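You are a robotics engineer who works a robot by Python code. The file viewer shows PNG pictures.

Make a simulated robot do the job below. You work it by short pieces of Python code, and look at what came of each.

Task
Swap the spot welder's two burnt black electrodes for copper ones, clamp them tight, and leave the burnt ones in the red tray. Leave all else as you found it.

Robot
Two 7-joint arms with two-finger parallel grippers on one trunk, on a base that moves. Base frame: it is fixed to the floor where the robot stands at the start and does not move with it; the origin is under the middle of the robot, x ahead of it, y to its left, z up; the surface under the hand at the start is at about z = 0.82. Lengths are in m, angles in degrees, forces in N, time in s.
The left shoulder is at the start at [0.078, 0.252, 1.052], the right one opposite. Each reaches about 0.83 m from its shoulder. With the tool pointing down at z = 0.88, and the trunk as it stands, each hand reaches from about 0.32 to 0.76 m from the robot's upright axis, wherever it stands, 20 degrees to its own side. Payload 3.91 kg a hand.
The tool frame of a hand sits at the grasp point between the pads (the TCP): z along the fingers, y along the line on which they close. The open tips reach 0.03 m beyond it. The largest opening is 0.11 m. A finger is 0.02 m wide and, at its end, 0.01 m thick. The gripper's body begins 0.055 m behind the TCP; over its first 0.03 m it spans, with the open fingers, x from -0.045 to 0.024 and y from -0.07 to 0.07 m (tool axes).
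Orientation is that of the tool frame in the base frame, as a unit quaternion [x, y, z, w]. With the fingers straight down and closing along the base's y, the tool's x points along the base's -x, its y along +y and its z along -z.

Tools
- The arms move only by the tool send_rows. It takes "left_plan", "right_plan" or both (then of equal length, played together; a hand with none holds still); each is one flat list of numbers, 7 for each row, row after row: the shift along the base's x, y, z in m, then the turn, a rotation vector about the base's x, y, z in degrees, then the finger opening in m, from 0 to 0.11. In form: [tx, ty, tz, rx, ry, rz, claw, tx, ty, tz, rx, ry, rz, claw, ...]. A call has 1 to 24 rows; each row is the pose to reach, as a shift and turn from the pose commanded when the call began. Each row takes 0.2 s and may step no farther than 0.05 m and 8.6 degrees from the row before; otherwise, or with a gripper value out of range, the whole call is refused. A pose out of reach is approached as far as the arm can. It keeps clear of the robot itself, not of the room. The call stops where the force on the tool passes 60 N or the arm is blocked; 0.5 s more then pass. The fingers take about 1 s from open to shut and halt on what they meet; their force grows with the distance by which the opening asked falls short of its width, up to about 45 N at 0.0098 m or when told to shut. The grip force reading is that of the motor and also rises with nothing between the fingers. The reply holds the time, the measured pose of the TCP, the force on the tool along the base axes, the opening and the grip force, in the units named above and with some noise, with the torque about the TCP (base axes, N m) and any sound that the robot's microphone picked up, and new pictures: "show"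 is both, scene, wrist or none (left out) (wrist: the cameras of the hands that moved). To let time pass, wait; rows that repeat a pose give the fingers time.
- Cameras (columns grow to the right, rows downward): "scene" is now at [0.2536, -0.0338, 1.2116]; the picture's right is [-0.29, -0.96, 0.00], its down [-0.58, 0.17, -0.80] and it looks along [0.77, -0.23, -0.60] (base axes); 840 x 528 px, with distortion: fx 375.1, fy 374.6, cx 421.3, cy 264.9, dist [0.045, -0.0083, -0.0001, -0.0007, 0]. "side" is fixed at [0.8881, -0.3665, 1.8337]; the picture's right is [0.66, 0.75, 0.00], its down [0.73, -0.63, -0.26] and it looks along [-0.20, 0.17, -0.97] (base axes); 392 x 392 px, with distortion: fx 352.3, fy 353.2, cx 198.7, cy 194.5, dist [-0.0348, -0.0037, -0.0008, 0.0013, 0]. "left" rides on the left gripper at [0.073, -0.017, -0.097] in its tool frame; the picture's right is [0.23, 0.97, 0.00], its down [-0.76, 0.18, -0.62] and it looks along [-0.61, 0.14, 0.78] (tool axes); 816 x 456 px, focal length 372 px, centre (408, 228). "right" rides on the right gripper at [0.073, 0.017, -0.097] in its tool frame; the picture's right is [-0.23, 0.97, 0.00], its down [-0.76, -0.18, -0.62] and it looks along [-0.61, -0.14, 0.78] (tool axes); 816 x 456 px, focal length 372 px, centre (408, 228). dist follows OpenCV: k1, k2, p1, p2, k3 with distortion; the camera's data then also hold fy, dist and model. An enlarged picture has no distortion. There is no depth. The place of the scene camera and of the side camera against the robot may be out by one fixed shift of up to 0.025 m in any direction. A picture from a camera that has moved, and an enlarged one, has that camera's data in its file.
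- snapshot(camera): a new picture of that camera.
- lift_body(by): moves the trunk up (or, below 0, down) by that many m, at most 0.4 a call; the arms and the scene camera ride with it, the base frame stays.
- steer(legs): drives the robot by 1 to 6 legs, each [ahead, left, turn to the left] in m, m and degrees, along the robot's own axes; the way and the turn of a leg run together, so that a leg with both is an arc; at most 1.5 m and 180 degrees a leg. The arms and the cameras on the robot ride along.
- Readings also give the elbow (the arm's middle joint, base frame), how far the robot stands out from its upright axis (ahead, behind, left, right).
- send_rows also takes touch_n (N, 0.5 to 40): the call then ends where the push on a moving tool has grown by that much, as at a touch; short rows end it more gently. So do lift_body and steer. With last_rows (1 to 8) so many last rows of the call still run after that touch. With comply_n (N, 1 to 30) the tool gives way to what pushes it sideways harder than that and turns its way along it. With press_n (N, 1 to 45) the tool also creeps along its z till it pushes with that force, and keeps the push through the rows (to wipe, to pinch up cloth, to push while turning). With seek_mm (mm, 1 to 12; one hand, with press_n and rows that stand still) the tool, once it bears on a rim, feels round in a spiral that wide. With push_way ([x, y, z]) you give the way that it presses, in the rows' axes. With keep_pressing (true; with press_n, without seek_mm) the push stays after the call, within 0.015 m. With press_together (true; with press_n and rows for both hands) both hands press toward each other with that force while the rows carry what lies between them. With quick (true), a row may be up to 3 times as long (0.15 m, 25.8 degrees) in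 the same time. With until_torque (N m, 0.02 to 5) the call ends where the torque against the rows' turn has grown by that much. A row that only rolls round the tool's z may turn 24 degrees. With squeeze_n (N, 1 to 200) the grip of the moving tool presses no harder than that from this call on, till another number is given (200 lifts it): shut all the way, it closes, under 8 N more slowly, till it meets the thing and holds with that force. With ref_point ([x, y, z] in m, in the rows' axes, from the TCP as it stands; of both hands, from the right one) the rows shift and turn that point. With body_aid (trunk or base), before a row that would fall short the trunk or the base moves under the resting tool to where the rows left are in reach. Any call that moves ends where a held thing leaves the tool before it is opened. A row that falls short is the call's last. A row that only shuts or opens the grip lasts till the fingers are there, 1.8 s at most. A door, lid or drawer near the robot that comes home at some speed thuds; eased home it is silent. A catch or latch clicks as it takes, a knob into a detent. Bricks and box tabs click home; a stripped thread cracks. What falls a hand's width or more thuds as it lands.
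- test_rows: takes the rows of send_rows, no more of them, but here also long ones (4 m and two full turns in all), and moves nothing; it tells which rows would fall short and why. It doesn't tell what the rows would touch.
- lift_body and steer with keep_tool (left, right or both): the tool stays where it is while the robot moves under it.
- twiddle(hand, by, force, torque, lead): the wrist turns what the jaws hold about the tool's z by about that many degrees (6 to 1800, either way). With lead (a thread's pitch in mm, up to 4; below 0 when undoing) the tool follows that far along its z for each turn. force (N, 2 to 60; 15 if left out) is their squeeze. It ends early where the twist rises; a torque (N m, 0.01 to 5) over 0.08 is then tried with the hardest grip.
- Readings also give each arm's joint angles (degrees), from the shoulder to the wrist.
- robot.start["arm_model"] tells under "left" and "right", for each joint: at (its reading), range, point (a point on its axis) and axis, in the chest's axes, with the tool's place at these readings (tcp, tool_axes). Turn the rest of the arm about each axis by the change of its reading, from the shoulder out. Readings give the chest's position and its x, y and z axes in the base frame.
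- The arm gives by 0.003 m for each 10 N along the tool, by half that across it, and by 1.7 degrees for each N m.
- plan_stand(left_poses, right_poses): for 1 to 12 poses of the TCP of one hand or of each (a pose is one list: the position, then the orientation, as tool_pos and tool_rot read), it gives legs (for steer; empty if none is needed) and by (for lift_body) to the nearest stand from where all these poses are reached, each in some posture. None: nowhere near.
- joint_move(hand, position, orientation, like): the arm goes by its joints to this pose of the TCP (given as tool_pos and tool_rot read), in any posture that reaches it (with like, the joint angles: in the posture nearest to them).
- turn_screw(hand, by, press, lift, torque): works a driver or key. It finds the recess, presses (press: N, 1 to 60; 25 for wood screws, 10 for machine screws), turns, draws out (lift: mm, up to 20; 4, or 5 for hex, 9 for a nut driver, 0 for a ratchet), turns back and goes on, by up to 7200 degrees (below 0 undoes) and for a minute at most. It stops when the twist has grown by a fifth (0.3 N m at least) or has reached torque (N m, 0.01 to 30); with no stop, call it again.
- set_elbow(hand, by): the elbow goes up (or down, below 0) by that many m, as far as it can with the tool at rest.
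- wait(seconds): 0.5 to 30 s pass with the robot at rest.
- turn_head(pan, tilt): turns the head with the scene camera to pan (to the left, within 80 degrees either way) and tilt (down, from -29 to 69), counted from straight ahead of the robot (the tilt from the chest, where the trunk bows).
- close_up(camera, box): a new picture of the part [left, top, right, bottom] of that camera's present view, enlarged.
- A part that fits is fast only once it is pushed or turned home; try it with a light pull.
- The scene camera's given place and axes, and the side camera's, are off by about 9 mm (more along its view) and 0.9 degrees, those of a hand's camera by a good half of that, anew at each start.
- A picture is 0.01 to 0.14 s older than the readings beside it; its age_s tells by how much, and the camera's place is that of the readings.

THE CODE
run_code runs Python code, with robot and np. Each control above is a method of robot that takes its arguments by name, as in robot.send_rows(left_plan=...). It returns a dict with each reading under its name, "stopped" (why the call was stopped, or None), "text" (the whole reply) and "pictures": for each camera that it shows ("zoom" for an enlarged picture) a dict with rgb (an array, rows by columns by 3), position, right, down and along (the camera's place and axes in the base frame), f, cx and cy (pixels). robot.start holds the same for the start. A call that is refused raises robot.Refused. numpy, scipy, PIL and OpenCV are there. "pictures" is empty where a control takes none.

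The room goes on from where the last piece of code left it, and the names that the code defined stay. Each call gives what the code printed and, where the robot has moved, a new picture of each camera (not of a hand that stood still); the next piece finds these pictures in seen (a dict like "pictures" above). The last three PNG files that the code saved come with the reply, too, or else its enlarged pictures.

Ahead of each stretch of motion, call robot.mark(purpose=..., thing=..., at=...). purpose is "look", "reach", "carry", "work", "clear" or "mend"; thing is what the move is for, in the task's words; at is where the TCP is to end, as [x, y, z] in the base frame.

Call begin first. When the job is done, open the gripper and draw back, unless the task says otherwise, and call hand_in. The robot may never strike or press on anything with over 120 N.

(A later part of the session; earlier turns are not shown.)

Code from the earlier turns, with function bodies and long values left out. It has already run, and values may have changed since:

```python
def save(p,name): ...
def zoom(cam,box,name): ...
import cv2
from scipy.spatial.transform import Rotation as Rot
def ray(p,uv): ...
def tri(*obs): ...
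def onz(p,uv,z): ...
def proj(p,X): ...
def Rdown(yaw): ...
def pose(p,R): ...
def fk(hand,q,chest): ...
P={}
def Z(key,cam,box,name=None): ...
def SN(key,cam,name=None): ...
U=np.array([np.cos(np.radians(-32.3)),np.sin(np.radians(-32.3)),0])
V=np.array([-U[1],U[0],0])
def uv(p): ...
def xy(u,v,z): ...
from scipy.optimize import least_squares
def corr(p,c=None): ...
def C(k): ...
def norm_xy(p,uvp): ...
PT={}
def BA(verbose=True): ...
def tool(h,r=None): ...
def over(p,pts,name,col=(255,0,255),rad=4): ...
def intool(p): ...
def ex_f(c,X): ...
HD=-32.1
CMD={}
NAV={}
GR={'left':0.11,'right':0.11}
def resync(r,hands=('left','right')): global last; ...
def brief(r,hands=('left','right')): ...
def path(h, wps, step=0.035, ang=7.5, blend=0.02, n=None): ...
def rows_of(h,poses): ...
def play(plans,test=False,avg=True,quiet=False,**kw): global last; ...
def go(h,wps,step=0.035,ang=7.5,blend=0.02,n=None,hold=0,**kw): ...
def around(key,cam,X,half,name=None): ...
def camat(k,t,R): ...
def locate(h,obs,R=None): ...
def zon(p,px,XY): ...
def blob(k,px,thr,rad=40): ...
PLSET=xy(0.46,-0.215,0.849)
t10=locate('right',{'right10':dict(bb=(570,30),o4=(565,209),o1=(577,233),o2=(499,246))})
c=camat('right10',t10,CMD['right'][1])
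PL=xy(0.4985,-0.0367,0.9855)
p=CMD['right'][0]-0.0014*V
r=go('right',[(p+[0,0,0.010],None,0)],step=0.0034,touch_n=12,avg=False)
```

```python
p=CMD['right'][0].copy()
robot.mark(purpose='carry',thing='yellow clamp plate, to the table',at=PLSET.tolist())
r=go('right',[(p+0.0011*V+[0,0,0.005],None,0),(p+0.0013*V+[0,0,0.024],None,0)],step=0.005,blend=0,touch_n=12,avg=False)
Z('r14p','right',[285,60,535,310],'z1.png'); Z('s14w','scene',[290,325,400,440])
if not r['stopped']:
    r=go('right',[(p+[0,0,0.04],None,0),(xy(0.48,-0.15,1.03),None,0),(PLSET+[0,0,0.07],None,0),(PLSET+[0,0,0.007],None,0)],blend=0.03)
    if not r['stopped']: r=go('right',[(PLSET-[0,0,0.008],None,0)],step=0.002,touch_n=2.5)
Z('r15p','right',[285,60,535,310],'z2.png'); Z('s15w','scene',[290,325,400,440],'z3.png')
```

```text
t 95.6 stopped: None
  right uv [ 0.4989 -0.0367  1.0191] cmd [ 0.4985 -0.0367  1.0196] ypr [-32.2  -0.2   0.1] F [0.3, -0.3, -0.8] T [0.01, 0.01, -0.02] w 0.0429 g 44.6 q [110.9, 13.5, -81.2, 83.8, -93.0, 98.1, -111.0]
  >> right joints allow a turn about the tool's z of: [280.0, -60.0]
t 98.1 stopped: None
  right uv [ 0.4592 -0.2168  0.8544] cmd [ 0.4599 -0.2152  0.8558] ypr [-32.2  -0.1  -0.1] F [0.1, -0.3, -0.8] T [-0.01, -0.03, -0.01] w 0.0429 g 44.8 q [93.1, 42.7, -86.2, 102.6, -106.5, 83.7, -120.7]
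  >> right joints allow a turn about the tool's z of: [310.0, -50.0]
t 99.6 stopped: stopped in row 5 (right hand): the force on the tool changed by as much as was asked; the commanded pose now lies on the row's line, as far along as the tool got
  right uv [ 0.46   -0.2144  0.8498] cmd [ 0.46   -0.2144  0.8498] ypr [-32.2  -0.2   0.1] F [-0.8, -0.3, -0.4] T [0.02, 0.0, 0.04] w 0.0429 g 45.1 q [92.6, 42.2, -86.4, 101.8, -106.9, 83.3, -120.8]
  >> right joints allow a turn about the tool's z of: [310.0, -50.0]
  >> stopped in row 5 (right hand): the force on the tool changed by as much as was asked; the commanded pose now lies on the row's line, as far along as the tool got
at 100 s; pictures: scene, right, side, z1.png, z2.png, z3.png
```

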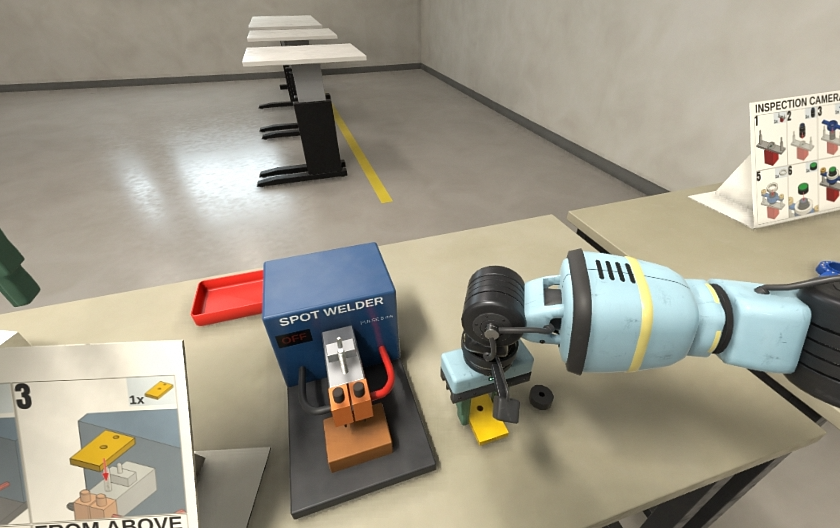

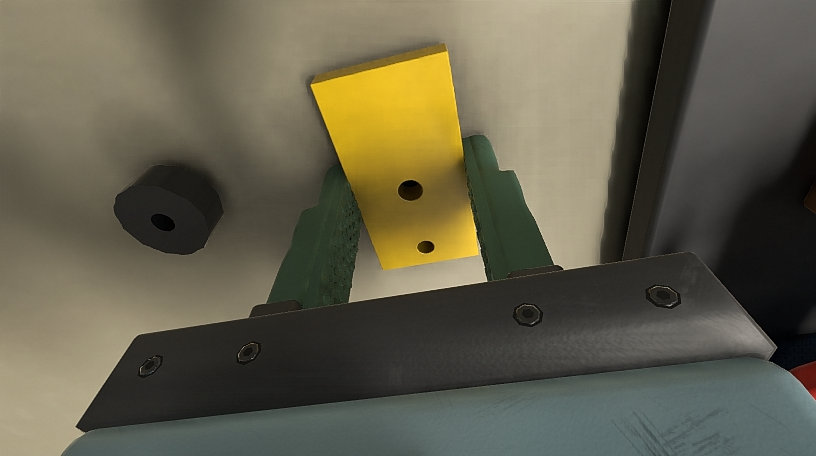

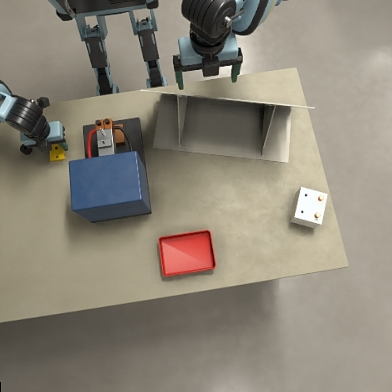

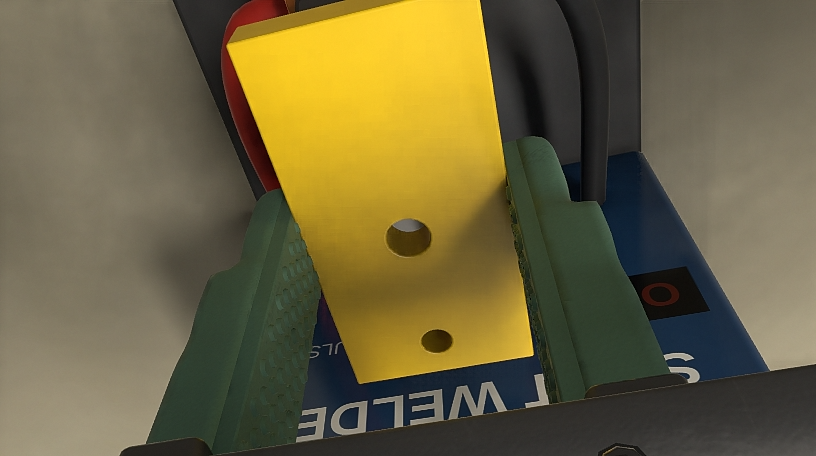

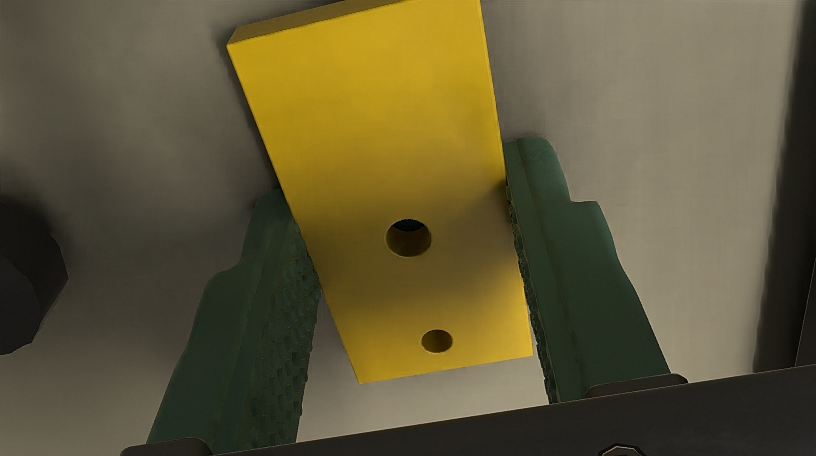

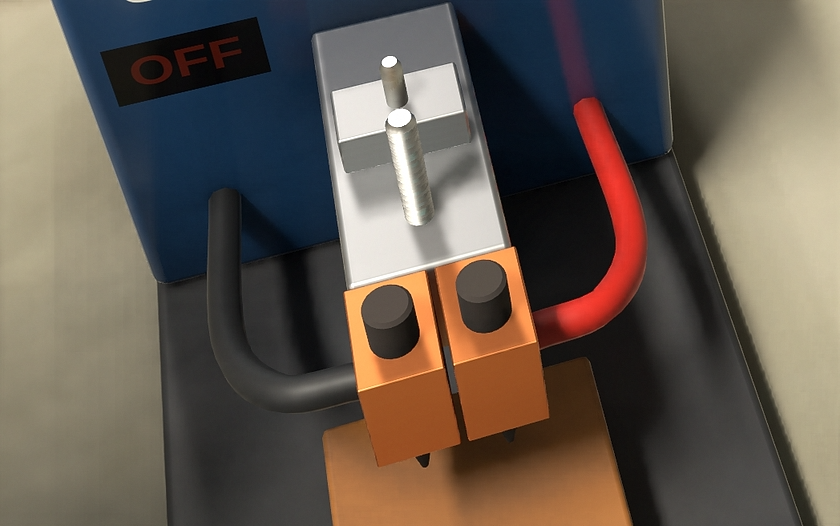

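```python
def selfal(k,obs):
    # shift a picture's camera so that known points fall on their pixels
    p=C(k)
    def f(d):
        q=dict(p); q['position']=p['position']+d
        return np.concatenate([(proj(q,PT[n])-px) for n,px in obs.items()]+[d/0.002])
    s=least_squares(f,np.zeros(3),x_scale=0.001); q=dict(p); q['position']=p['position']+s.x; print('shift',s.x*1e3,s.fun.round(1)); return q
c=selfal('s15w',dict(stud=(400,117.5),pin=(390,62),LtL=(360,392),RtR=(538,344),LtB=(344,292),o1=(101,52)))
PT['eL']=onz(c,(386,305),0.958); PT['eR']=onz(c,(481,279.5),0.958); print(uv(PT['eL']),uv(PT['eR']),np.linalg.norm(onz(c,(361,312),0.957)-onz(c,(413,305),0.957)))
PT['RtB']=onz(c,(514,247),0.943); print(uv(PT['RtB']))
print('tips',zon(c,(425,467),PT['eL']),zon(c,(511,443),PT['eR']))
CMD['right']=[xy(0.4599,-0.2152,0.8495),Rdown(HD)];NAV['right']=5
PLSET=CMD['right'][0].copy()
robot.mark(purpose='clear',thing='yellow clamp plate',at=(PLSET+[0,0,0.06]).tolist())
r=go('right',[(None,None,0.054)],quiet=True)
ER=np.r_[PT['eR'][:2],0.976]; EL=np.r_[PT['eL'][:2],0.976]
wp=[(PLSET+[0,0,0.04],None,0.054),(xy(0.45,-0.17,1.0),Rdown(HD-45),0.04),(xy(0.455,-0.07,1.025),Rdown(HD-88),0.024),(ER+[0,0,0.022],Rdown(HD-90),0.022)]
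go('right',wp,test=True)
robot.mark(purpose='reach',thing='right burnt electrode',at=ER.tolist())
r=go('right',wp)
SN('right16','right'); Z('r16e','right',[320,90,500,230],'z1.png'); Z('s16w','scene',[290,325,400,440],'z2.png')
over(camat('r16e',*CMD['right']),[PT[k] for k in ('eL','eR','stud','LtL','RtR','LtB','RtB')],'z1.png')
```

```text
shift [ 0.2809 -0.0636 -0.2169] [-0.   0.  -0.1 -0.8 -2.5  0.6  0.  -1.6  2.5  1.4  0.3  0.5  0.1 -0.  -0.1]
[ 0.4627 -0.0248  0.958 ] [ 0.4629 -0.0488  0.958 ] 0.012885669248503817
[ 0.4815 -0.0593  0.943 ]
tips [ 0.3778 -0.2682  0.8835] [ 0.3651 -0.2886  0.8829]
14 rows: every row is in reach
t 103.4 stopped: None
  right uv [ 0.4628 -0.0481  0.9996] cmd [ 0.4629 -0.0487  0.9982] ypr [-122.4    0.     0. ] F [0.5, -0.4, 0.7] T [-0.03, 0.01, 0.02] w 0.0237 g 0.1 q [107.9, 17.7, -81.6, 94.2, -93.9, 97.3, -14.6]
  >> right joints allow a turn about the tool's z of: [190.0, -150.0]
at 103 s; pictures: scene, right, side, z2.png, z1.png
```

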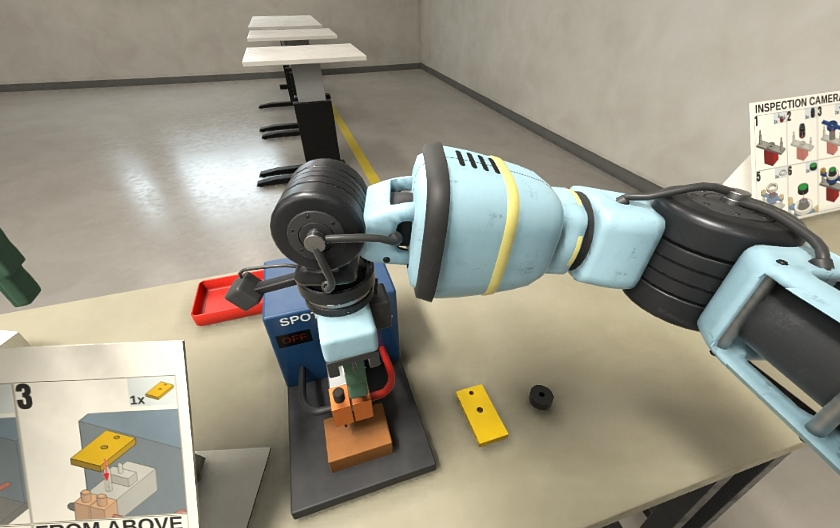

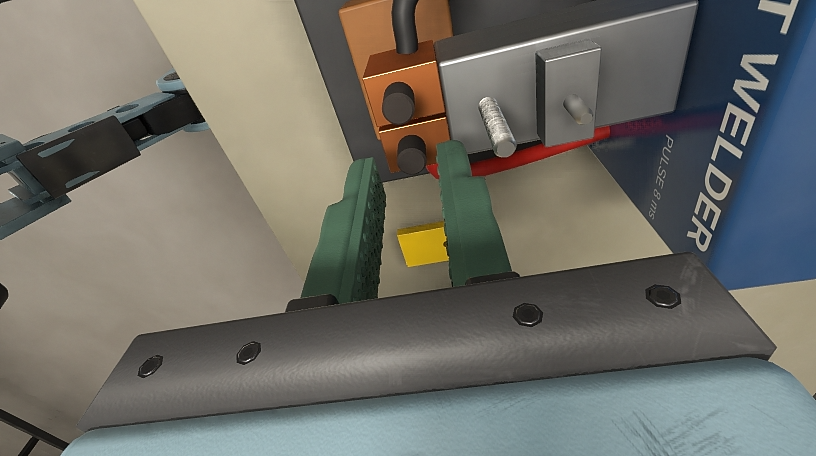

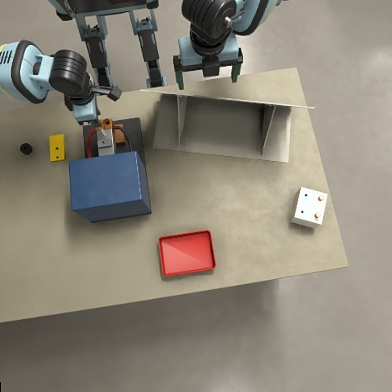

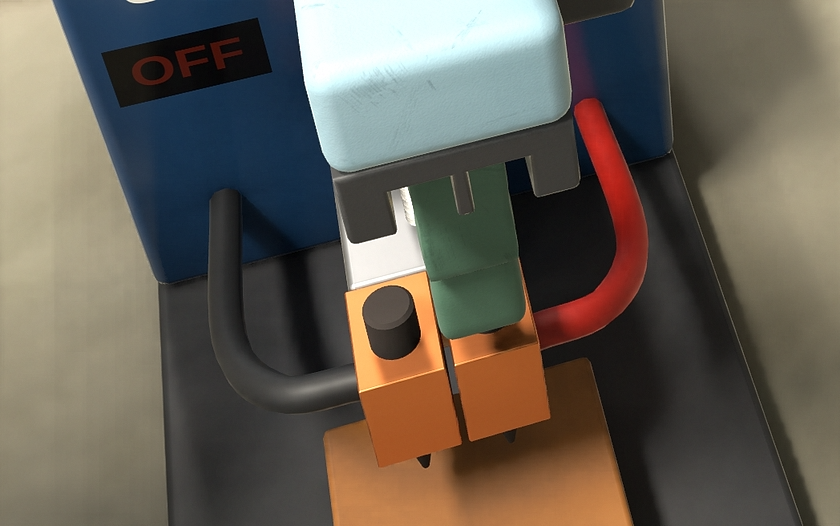

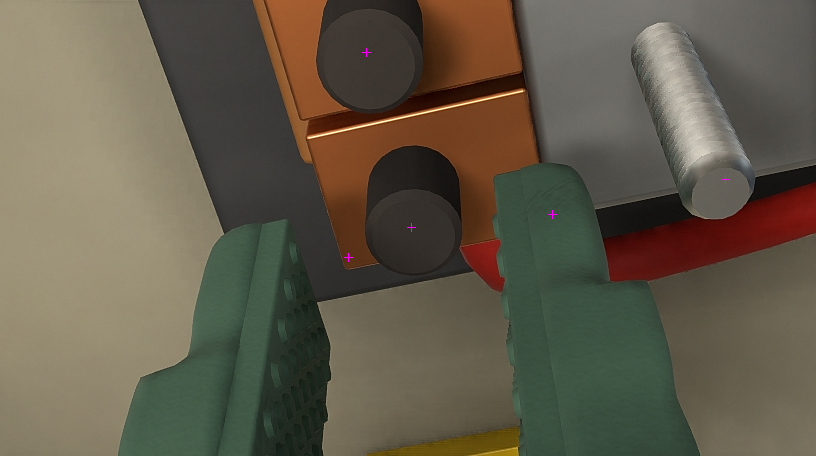

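```python
t=locate('right',{'r16e':dict(eR=(414,236),eL=(370,62),stud=(720,192),RtR=(346,269))})
off=CMD['right'][0]-t; off[2]=0
r=go('right',[(ER+off,None,GR['right'])],step=0.011,avg=False)
Z('r17e','right',[330,110,530,250],'z1.png')
over(camat('r17e',*CMD['right']),[np.r_[CMD['right'][0][:2],0.958]],'z1.png')
```

```text
located [ 0.4632 -0.047   0.9989] minus cmd (mm) [0.3581 1.693  0.6562] res [-1.4  0.4 -1.5  1.6  1.1 -0.1  1.9 -2.3  0.4  0.4  0.2]
t 104.3 stopped: None
  right uv [ 0.4607 -0.0502  0.977 ] cmd [ 0.4625 -0.0505  0.976 ] ypr [-122.2    0.1   -0.2] F [-0.4, -0.4, 0.6] T [0.0, 0.02, 0.02] w 0.0237 g 0.1 q [106.0, 18.4, -82.8, 94.7, -95.8, 95.5, -15.1]
  >> right joints allow a turn about the tool's z of: [190.0, -150.0]
at 104 s; pictures: scene, right, side, z1.png
```

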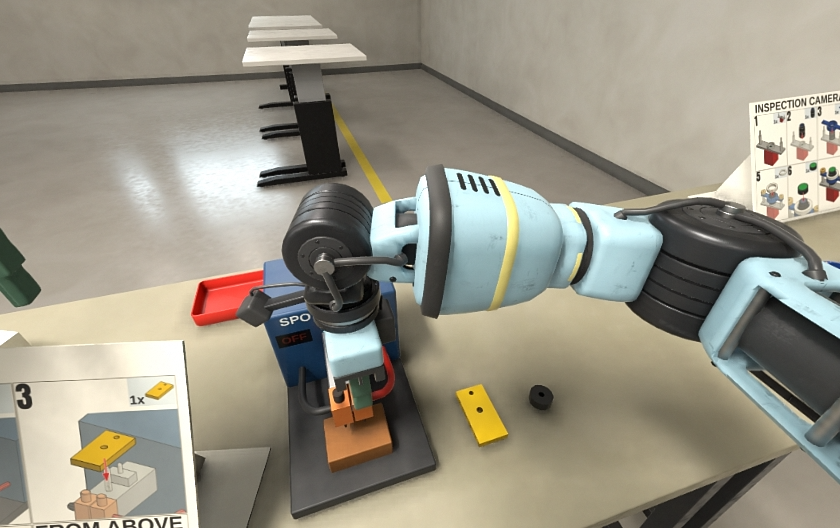

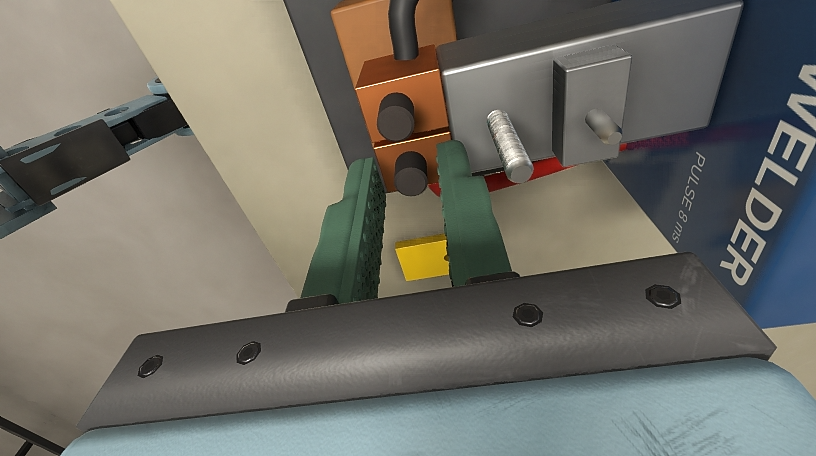

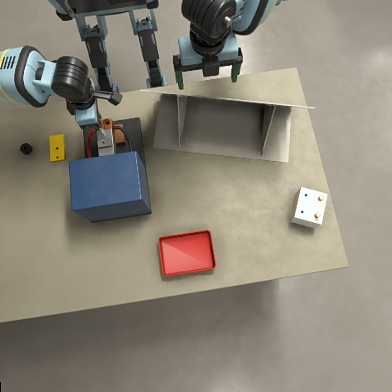

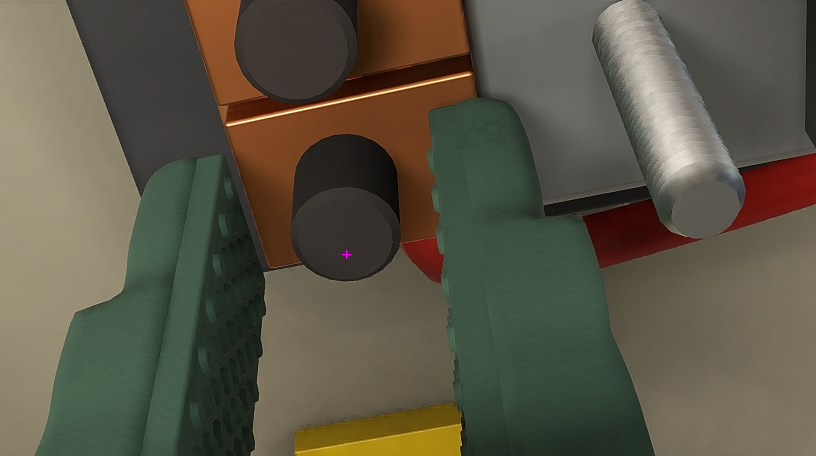

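```python
Z('r17e2','right',[330,110,530,250]); SN('right17','right')
def shift(k1,k2,box):
    a=cv2.cvtColor(np.asarray(P[k1]['rgb']).astype(np.uint8),cv2.COLOR_RGB2GRAY); b=cv2.cvtColor(np.asarray(P[k2]['rgb']).astype(np.uint8),cv2.COLOR_RGB2GRAY)
    m=cv2.matchTemplate(b,a[box[1]:box[3],box[0]:box[2]],cv2.TM_CCOEFF_NORMED); _,v,_,l=cv2.minMaxLoc(m); return (l[0]-box[0],l[1]-box[1]),round(v,3)
print(shift('r17e','r17e2',(280,120,410,290)))
Z('r17w','right',[330,30,650,210],'z1.png')
t=locate('right',{'r17e':dict(eR=(346,240),eL=(295,50),stud=(705,207),RtR=(268,268),RtL=(226,125))})
```

```text
((0, 0), 0.999)
located [ 0.463  -0.0501  0.977 ] minus cmd (mm) [0.5249 0.4711 0.9701] res [-1.8  0.9 -1.8  1.3  0.5  1.5  3.4 -2.1  0.1 -2.6  0.2  0.   0.3]
at 104 s; pictures: z1.png
```

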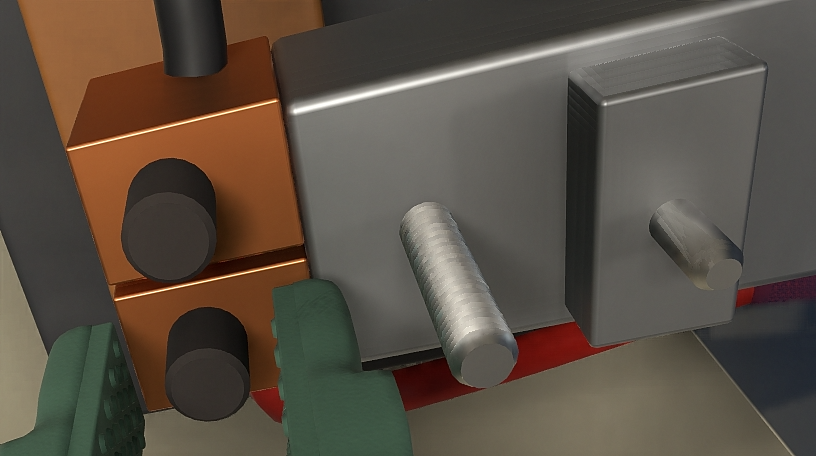

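```python
robot.mark(purpose='carry',thing='right burnt electrode, out of its holder',at=(ER+[0,0,0.11]).tolist())
p=CMD['right'][0]+0.0006*V-[0,0,0.0005]
r=play({'right':[(p,CMD['right'][1],0.018),(p,CMD['right'][1],0.0)]},avg=False)
Z('r18e','right',[330,110,530,250],'z0.png')
r=go('right',[(p+[0,0,0.03],None,0)],step=0.005,touch_n=15,avg=False)
Z('r19e','right',[330,110,530,250],'z1.png')
if not r['stopped']:
    F=np.array(r['right_contact_force']); d=np.r_[F[:2],0]*0.00015 if np.linalg.norm(F[:2])>2 else np.zeros(3)
    r=go('right',[(p+d+[0,0,0.035],None,0),(p+d+[0,0,0.068],None,0)],step=0.005,blend=0,touch_n=15,avg=False)
Z('r20e','right',[330,50,530,210],'z1.png'); Z('s20w','scene',[290,325,400,440],'z2.png')
```

```text
t 105.3 stopped: None
  right uv [ 0.4623 -0.0498  0.9771] cmd [ 0.4625 -0.0499  0.9755] ypr [-122.3    0.1   -0.2] F [-0.3, 0.1, 0.2] T [0.01, 0.0, 0.02] w 0.0112 g 44.7 q [106.0, 18.3, -82.9, 94.5, -95.9, 95.4, -15.2]
  >> right joints allow a turn about the tool's z of: [190.0, -150.0]
t 106.9 stopped: None
  right uv [ 0.4619 -0.0502  1.0058] cmd [ 0.4625 -0.0499  1.0055] ypr [-122.3    0.1   -0.1] F [-0.2, 0.5, 0.2] T [-0.01, -0.02, -0.05] w 0.0112 g 44.8 q [108.5, 18.1, -81.0, 94.5, -93.4, 97.9, -14.9]
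  >> right joints allow a turn about the tool's z of: [190.0, -150.0]
t 108.9 stopped: None
  right uv [ 0.4647 -0.0501  1.0446] cmd [ 0.4625 -0.0499  1.0435] ypr [-122.3    0.1   -0.1] F [-0.9, -0.3, -0.4] T [-0.02, 0.01, -0.03] w 0.0112 g 44.7 q [111.8, 17.5, -78.6, 93.4, -90.2, 101.1, -14.9]
  >> right joints allow a turn about the tool's z of: [180.0, -150.0]
at 109 s; pictures: scene, right, side, z0.png, z1.png, z2.png
```

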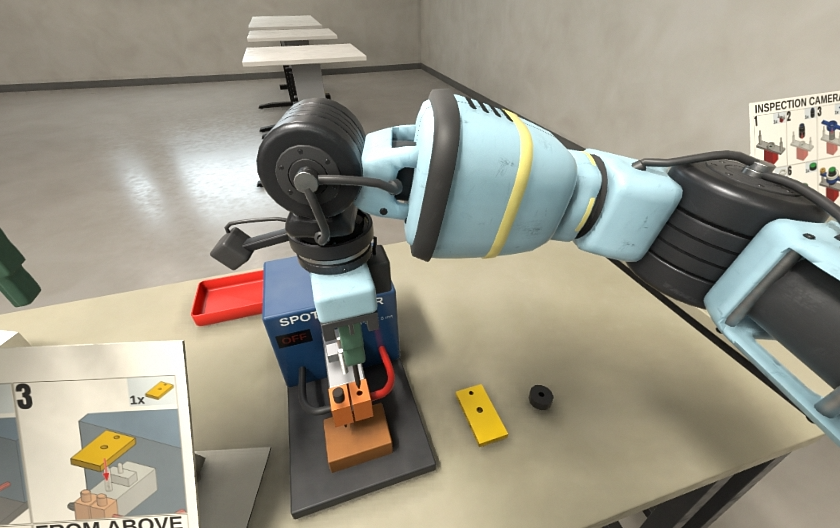

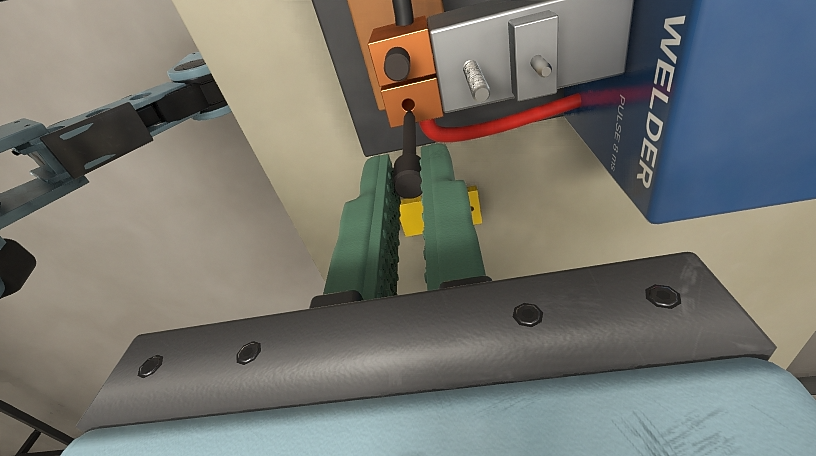

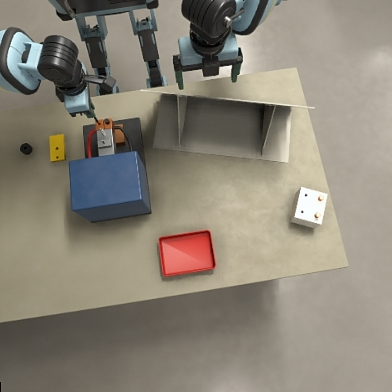

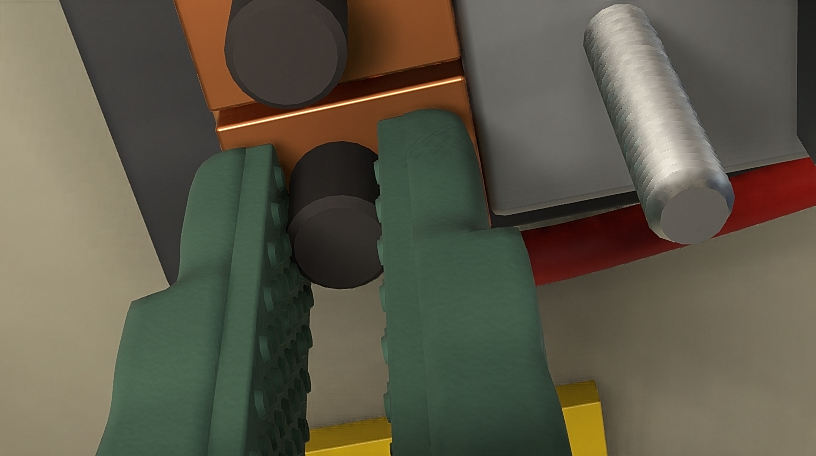

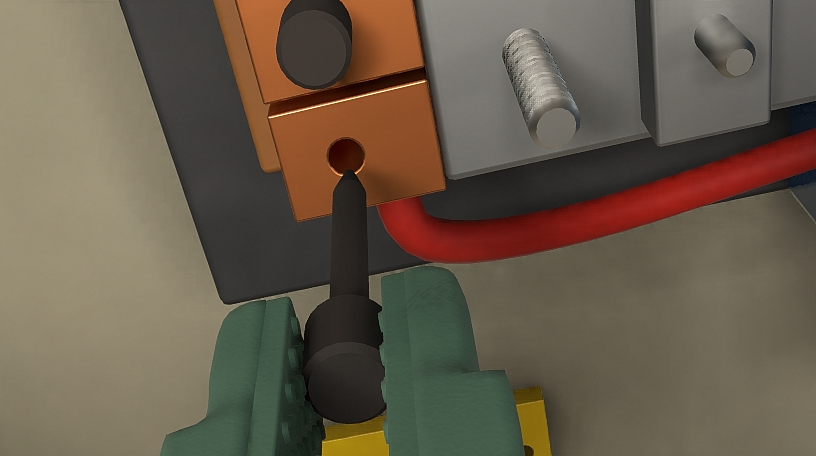

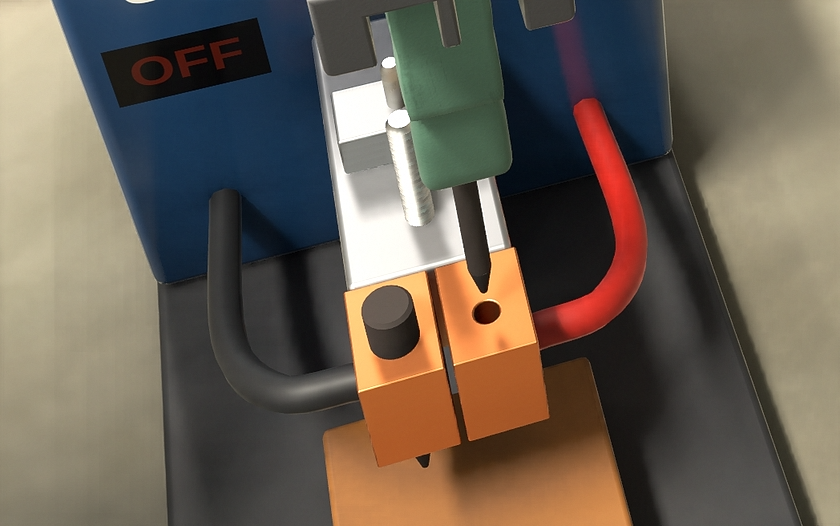

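```python
c=selfal('s20w',dict(stud=(400,117.5),eL=(386,305),LtL=(360,392),RtR=(538,344),LtB=(344,292),o1=(101,52)))
PT['hR']=onz(c,(486.5,311),0.943); print(uv(PT['hR']))
p=CMD['right'][0]
PARKR=xy(0.39,-0.23,1.11)
robot.mark(purpose='carry',thing='right burnt electrode, toward the red tray',at=PARKR.tolist())
r=go('right',[(p+[0,0,0.035],None,0),(PARKR,Rdown(HD-130),0)],blend=0.03)
robot.mark(purpose='reach',thing='left burnt electrode',at=EL.tolist())
r=robot.steer(legs=[[-0.08,0,0]]); resync(r); print(r['text'])
wpL=[(xy(0.42,0.0,1.11),Rdown(HD+60),0.05),(xy(0.455,-0.025,1.03),Rdown(HD+90),0.022),(EL+[0,0,0.024],Rdown(HD+90),0.022)]
go('left',wpL,test=True)
```

```text
shift [ 0.6141 -0.2835 -1.1192] [-0.1 -0.1  0.1 -0.1 -2.5  0.5  0.  -1.7  2.4  1.3  0.2  0.3  0.3 -0.1 -0.6]
[ 0.464  -0.0488  0.943 ]
t 110.7 stopped: None
  right uv [ 0.391  -0.2304  1.111 ] cmd [ 0.3901 -0.2301  1.1101] ypr [-161.8    0.3   -0.2] F [0.1, 0.1, -1.0] T [0.02, 0.0, -0.02] w 0.0112 g 44.7 q [123.8, 50.7, -80.2, 118.1, -74.9, 102.4, 18.7]
  >> right joints allow a turn about the tool's z of: [160.0, -190.0]
clock: 112.3
left_tool_pos: [0.4907, -0.0147, 1.1626]
left_tool_rot: [0.283, 0.959, 0.0, 0.0]
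left_contact_force: [-0.8, -0.9, 0.3]
left_ft_torque: [-0.03, 0.02, 0.02]
left_gripper_width: 0.11
left_grip_force: 0.1
left_joint angles: [120.0, 42.0, -69.8, 89.8, 95.9, -115.0, 50.1]
left_elbow: [0.4227, 0.2572, 1.2205]
right_tool_pos: [0.1406, -0.3616, 1.1106]
right_tool_rot: [0.987, 0.159, 0.001, -0.002]
right_contact_force: [0.7, -0.3, -0.1]
right_ft_torque: [0.01, 0.01, 0.01]
right_gripper_width: 0.0112
right_grip_force: 45.4
right_joint angles: [123.8, 50.6, -80.2, 118.0, -74.8, 102.5, 18.6]
right_elbow: [-0.1169, -0.5141, 1.2285]
trunk travel left (down, up): [-0.436, 0.079]
robot x, y, heading: [-0.0897, 0.0466, -32.9]
stands out: [0.57, 0.28, 0.531, 0.559]
chest position: [-0.0561, 0.0307, 1.1834]
chest axes: [[0.7738, -0.5018, -0.3866], [0.5441, 0.839, 0.0], [0.3243, -0.2103, 0.9223]]
head pan, tilt: [-16.8, 37.0]
13 rows: every row is in reach
at 112 s; pictures: scene, right, left, side
```

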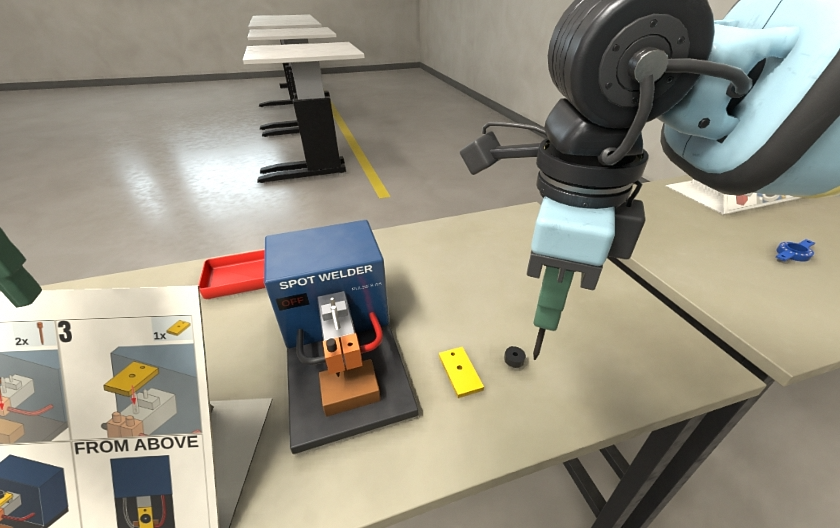

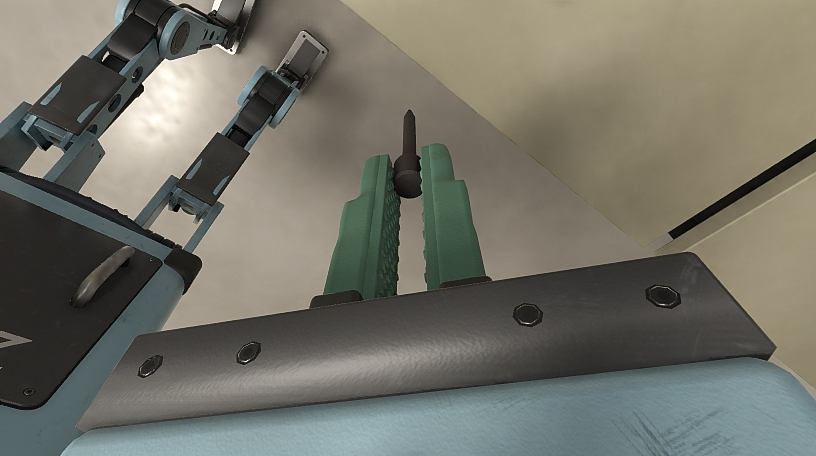

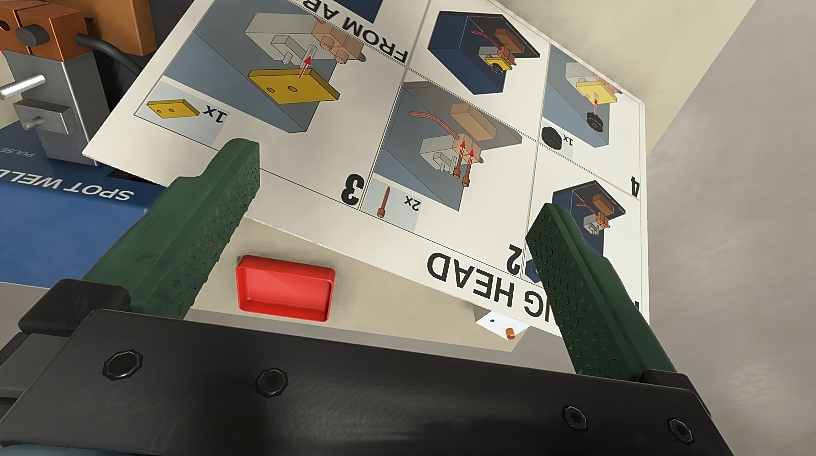

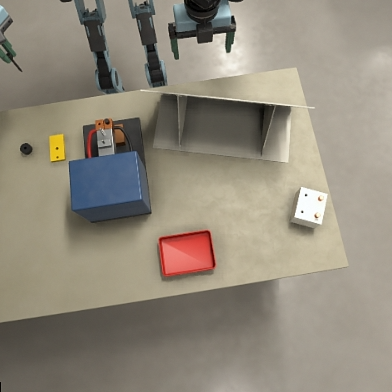

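```python
SN('left21','left'); Z('l21w','left',[0,0,200,170]); Z('s21w','scene',[285,280,385,390])
def board_gap(r,h):
    e=np.array(r[h+'_elbow']); t,R=tool(h,r); w=t-R.apply([0,0,0.19]); best=9
    L=np.linalg.norm(e-w)
    for s in np.linspace(0,L,32):
        c=w+(e-w)*s/L; rad=np.interp(s,[0,0.06,0.08,0.15,0.21,0.26,0.31],[0.05,0.05,0.07,0.066,0.045,0.05,0.06])
        best=min(best,min(np.linalg.norm(c-(PT['TR']+(PT['TL']-PT['TR'])*a)) for a in np.linspace(0,1,40))-rad)
    return best
wpL=[(xy(0.425,0.0,1.125),Rdown(HD+60),0.05),(xy(0.458,-0.025,1.05),Rdown(HD+90),0.022),(EL+[0,0,0.03],Rdown(HD+90),0.022)]
r=go('left',wpL); print('gap',board_gap(r,'left'),uv(r['left_elbow']))
SN('left22','left'); Z('l22w','left',[200,20,520,200]); Z('s22w','scene',[285,280,385,390],'z2.png')
over(camat('l22w',*CMD['left']),[PT[k] for k in ('eL','hR','stud','pin','LtL','RtR','LtB','RtB')],'z1.png')
```

```text
t 115.6 stopped: None
  left uv [ 0.4616 -0.0242  1.0051] cmd [ 0.4621 -0.0245  1.0056] ypr [58.1 -0.1  0.1] F [0.1, -0.6, 0.3] T [-0.01, 0.0, -0.02] w 0.0221 g 0.0 q [120.5, 3.0, -99.4, 64.9, 101.0, -85.3, 151.8]
  >> left joints allow a turn about the tool's z of: [320.0, -20.0]
gap 0.0659078997352628 [0.2883 0.2312 1.2147]
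at 116 s; pictures: scene, left, side, z2.png, z1.png
```

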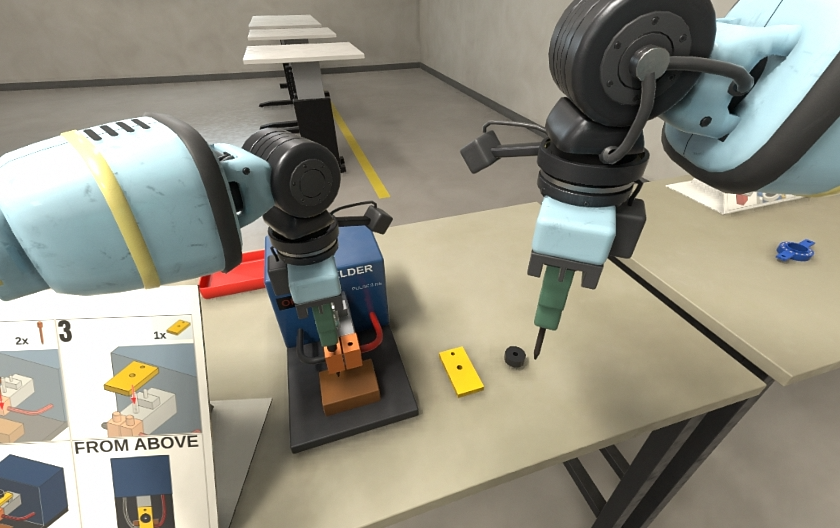

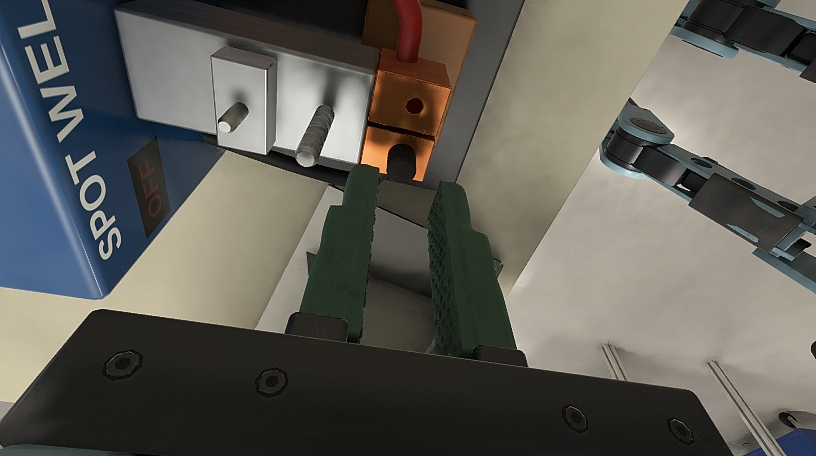

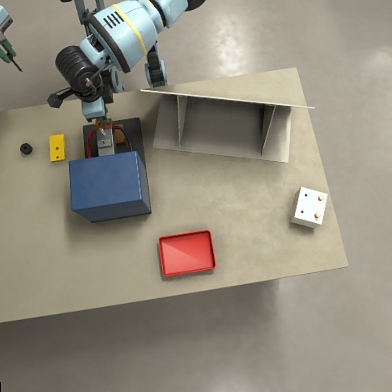

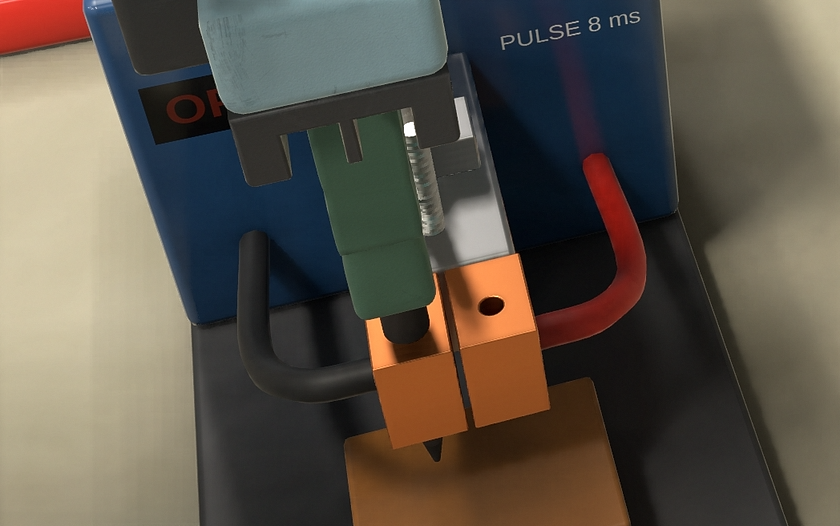

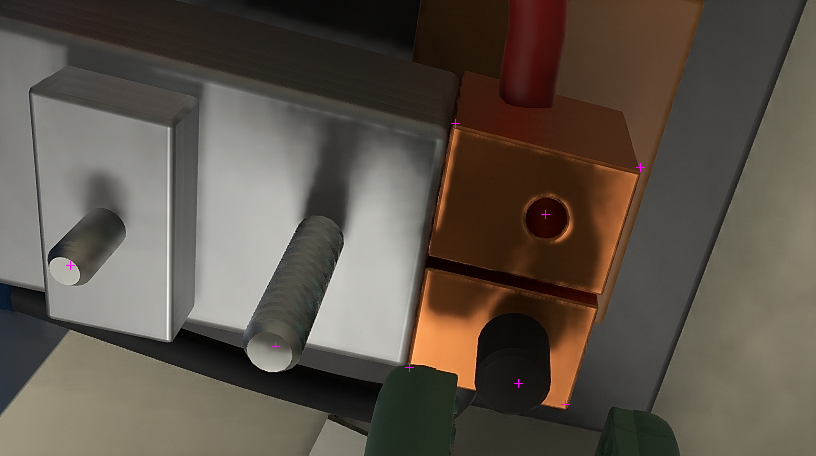

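```python
t=locate('left',{'l22w':dict(hR=(546.5,218),stud=(271,352),pin=(64,271),RtR=(640,173),RtB=(452,126),LtL=(567,409),eL=(513,385))})
off=(CMD['left'][0]-t)*0.5
r=go('left',[(EL-[0,0,0.0005]+off,None,GR['left'])],step=0.011,avg=False); print('gap',board_gap(r,'left'))
Z('l23e','left',[290,110,490,250],'z1.png')
over(camat('l23e',*CMD['left']),[np.r_[CMD['left'][0][:2],0.958]],'z1.png')
```

```text
located [ 0.4618 -0.0247  1.0042] minus cmd (mm) [-0.2986 -0.1782 -1.3328] res [-1.9 -0.3  0.3 -0.   0.2 -0.5 -0.3 -1.4  0.4  0.2 -2.  -0.2  2.9  2.4 -0.1  0.  -0.4]
t 116.6 stopped: None
  left uv [ 0.4617 -0.0247  0.9759] cmd [ 0.4628 -0.0247  0.9762] ypr [58.1  0.   0. ] F [0.2, -0.2, 0.2] T [0.0, -0.01, 0.01] w 0.0221 g 0.0 q [117.7, 2.9, -100.3, 64.7, 99.0, -83.1, 151.7]
  >> left joints allow a turn about the tool's z of: [320.0, -20.0]
gap 0.04451370755280065
at 117 s; pictures: scene, left, side, z1.png
```

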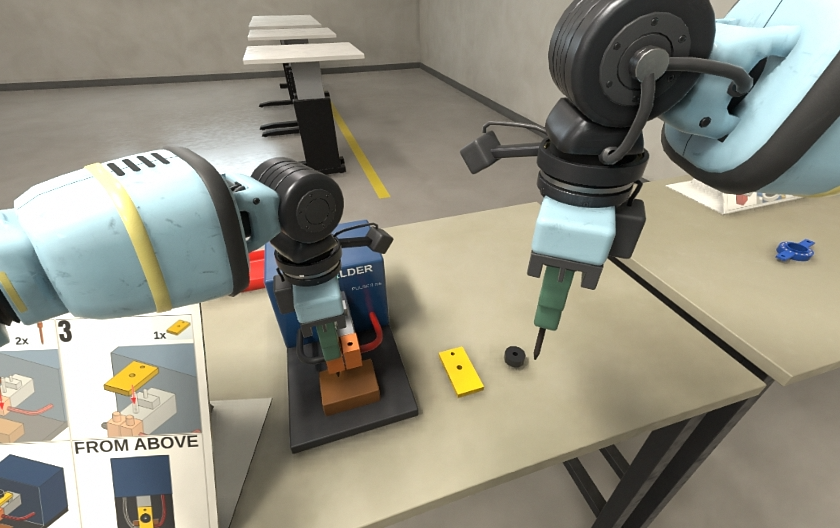

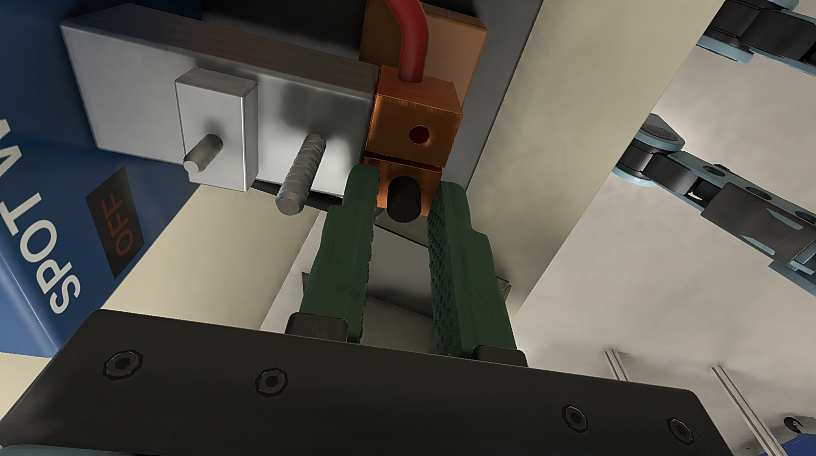

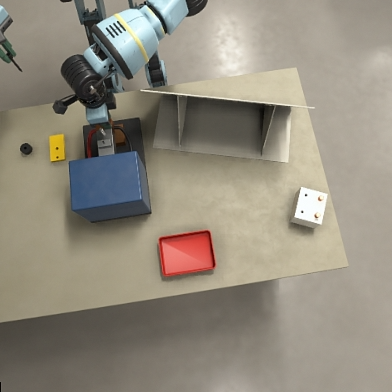

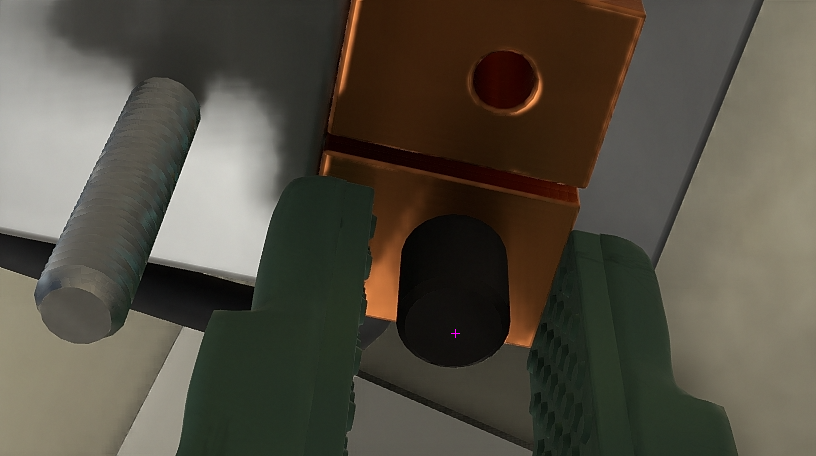

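```python
PARKL=xy(0.30,0.19,1.12)
robot.mark(purpose='carry',thing='left burnt electrode, out of its holder',at=(EL+[0,0,0.1]).tolist())
p=CMD['left'][0]+0.0003*U
r=play({'left':[(p,CMD['left'][1],0.0)]},avg=False)
Z('l24e','left',[290,110,490,250])
r=go('left',[(p+[0,0,0.068],None,0)],step=0.005,touch_n=15,avg=False)
Z('l25e','left',[290,70,490,230],'z1.png'); Z('s25w','scene',[285,280,385,390],'z2.png'); L25=list(CMD['left'])
if not r['stopped']:
    robot.mark(purpose='carry',thing='left burnt electrode, toward the red tray',at=PARKL.tolist())
    r=go('left',[(p+[0,0,0.10],None,0),(xy(0.36,0.04,1.12),Rdown(HD+60),0),(PARKL,Rdown(HD+20),0)],blend=0.04)
    Z('s26w','scene',[285,280,385,390],'z2.png'); SN('scene26','scene')
    robot.mark(purpose='look',thing='the way round the table to the red tray',at=PARKL.tolist())
    r=robot.turn_head(pan=62,tilt=40); print(r['text'])
```

```text
t 117.1 stopped: None
  left uv [ 0.4618 -0.025   0.976 ] cmd [ 0.4631 -0.0247  0.9762] ypr [58.1  0.   0. ] F [0.9, -0.1, 1.6] T [-0.07, -0.04, 0.01] w 0.0113 g 44.8 q [117.7, 2.9, -100.3, 64.7, 98.9, -83.1, 151.8]
  >> left joints allow a turn about the tool's z of: [320.0, -20.0]
t 120.3 stopped: None
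  left uv [ 0.4636 -0.0252  1.0444] cmd [ 0.4631 -0.0247  1.0442] ypr [58.1  0.   0.2] F [-0.2, -0.2, -1.3] T [-0.02, -0.03, 0.0] w 0.0113 g 45.0 q [123.5, 2.3, -97.5, 62.8, 102.9, -88.8, 150.6]
  >> left joints allow a turn about the tool's z of: [320.0, -20.0]
t 123.0 stopped: None
  left uv [0.2996 0.1902 1.1205] cmd [0.2999 0.1901 1.1202] ypr [-12.4   0.1   0.2] F [0.1, 0.6, -0.3] T [0.03, 0.02, 0.03] w 0.0113 g 45.2 q [129.7, 48.5, -84.4, 120.1, 109.1, -99.9, 94.5]
  >> left joints allow a turn about the tool's z of: [270.0, -80.0]
clock: 124.9
left_tool_pos: [0.3548, 0.0002, 1.1205]
left_tool_rot: [0.106, 0.994, 0.003, -0.001]
left_contact_force: [-0.4, 0.5, 0.2]
left_ft_torque: [0.02, 0.01, -0.03]
left_gripper_width: 0.0113
left_grip_force: 45.8
left_joint angles: [129.7, 48.4, -84.5, 120.1, 109.1, -99.9, 94.7]
left_elbow: [0.4165, 0.2965, 1.2464]
right_tool_pos: [0.1406, -0.3612, 1.1098]
right_tool_rot: [0.987, 0.159, 0.001, -0.002]
right_contact_force: [1.1, 0.1, -0.7]
right_ft_torque: [0.04, -0.03, 0.02]
right_gripper_width: 0.0112
right_grip_force: 45.0
right_joint angles: [123.9, 50.6, -80.2, 118.0, -74.8, 102.5, 18.6]
right_elbow: [-0.1136, -0.5161, 1.2276]
trunk travel left (down, up): [-0.436, 0.079]
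robot x, y, heading: [-0.0899, 0.0467, -32.9]
stands out: [0.498, 0.28, 0.547, 0.559]
chest position: [-0.0565, 0.0298, 1.1826]
chest axes: [[0.7736, -0.5017, -0.3871], [0.5441, 0.839, 0.0], [0.3248, -0.2106, 0.922]]
head pan, tilt: [62.0, 40.0]
at 125 s; pictures: scene, left, side, z1.png, z2.png
```

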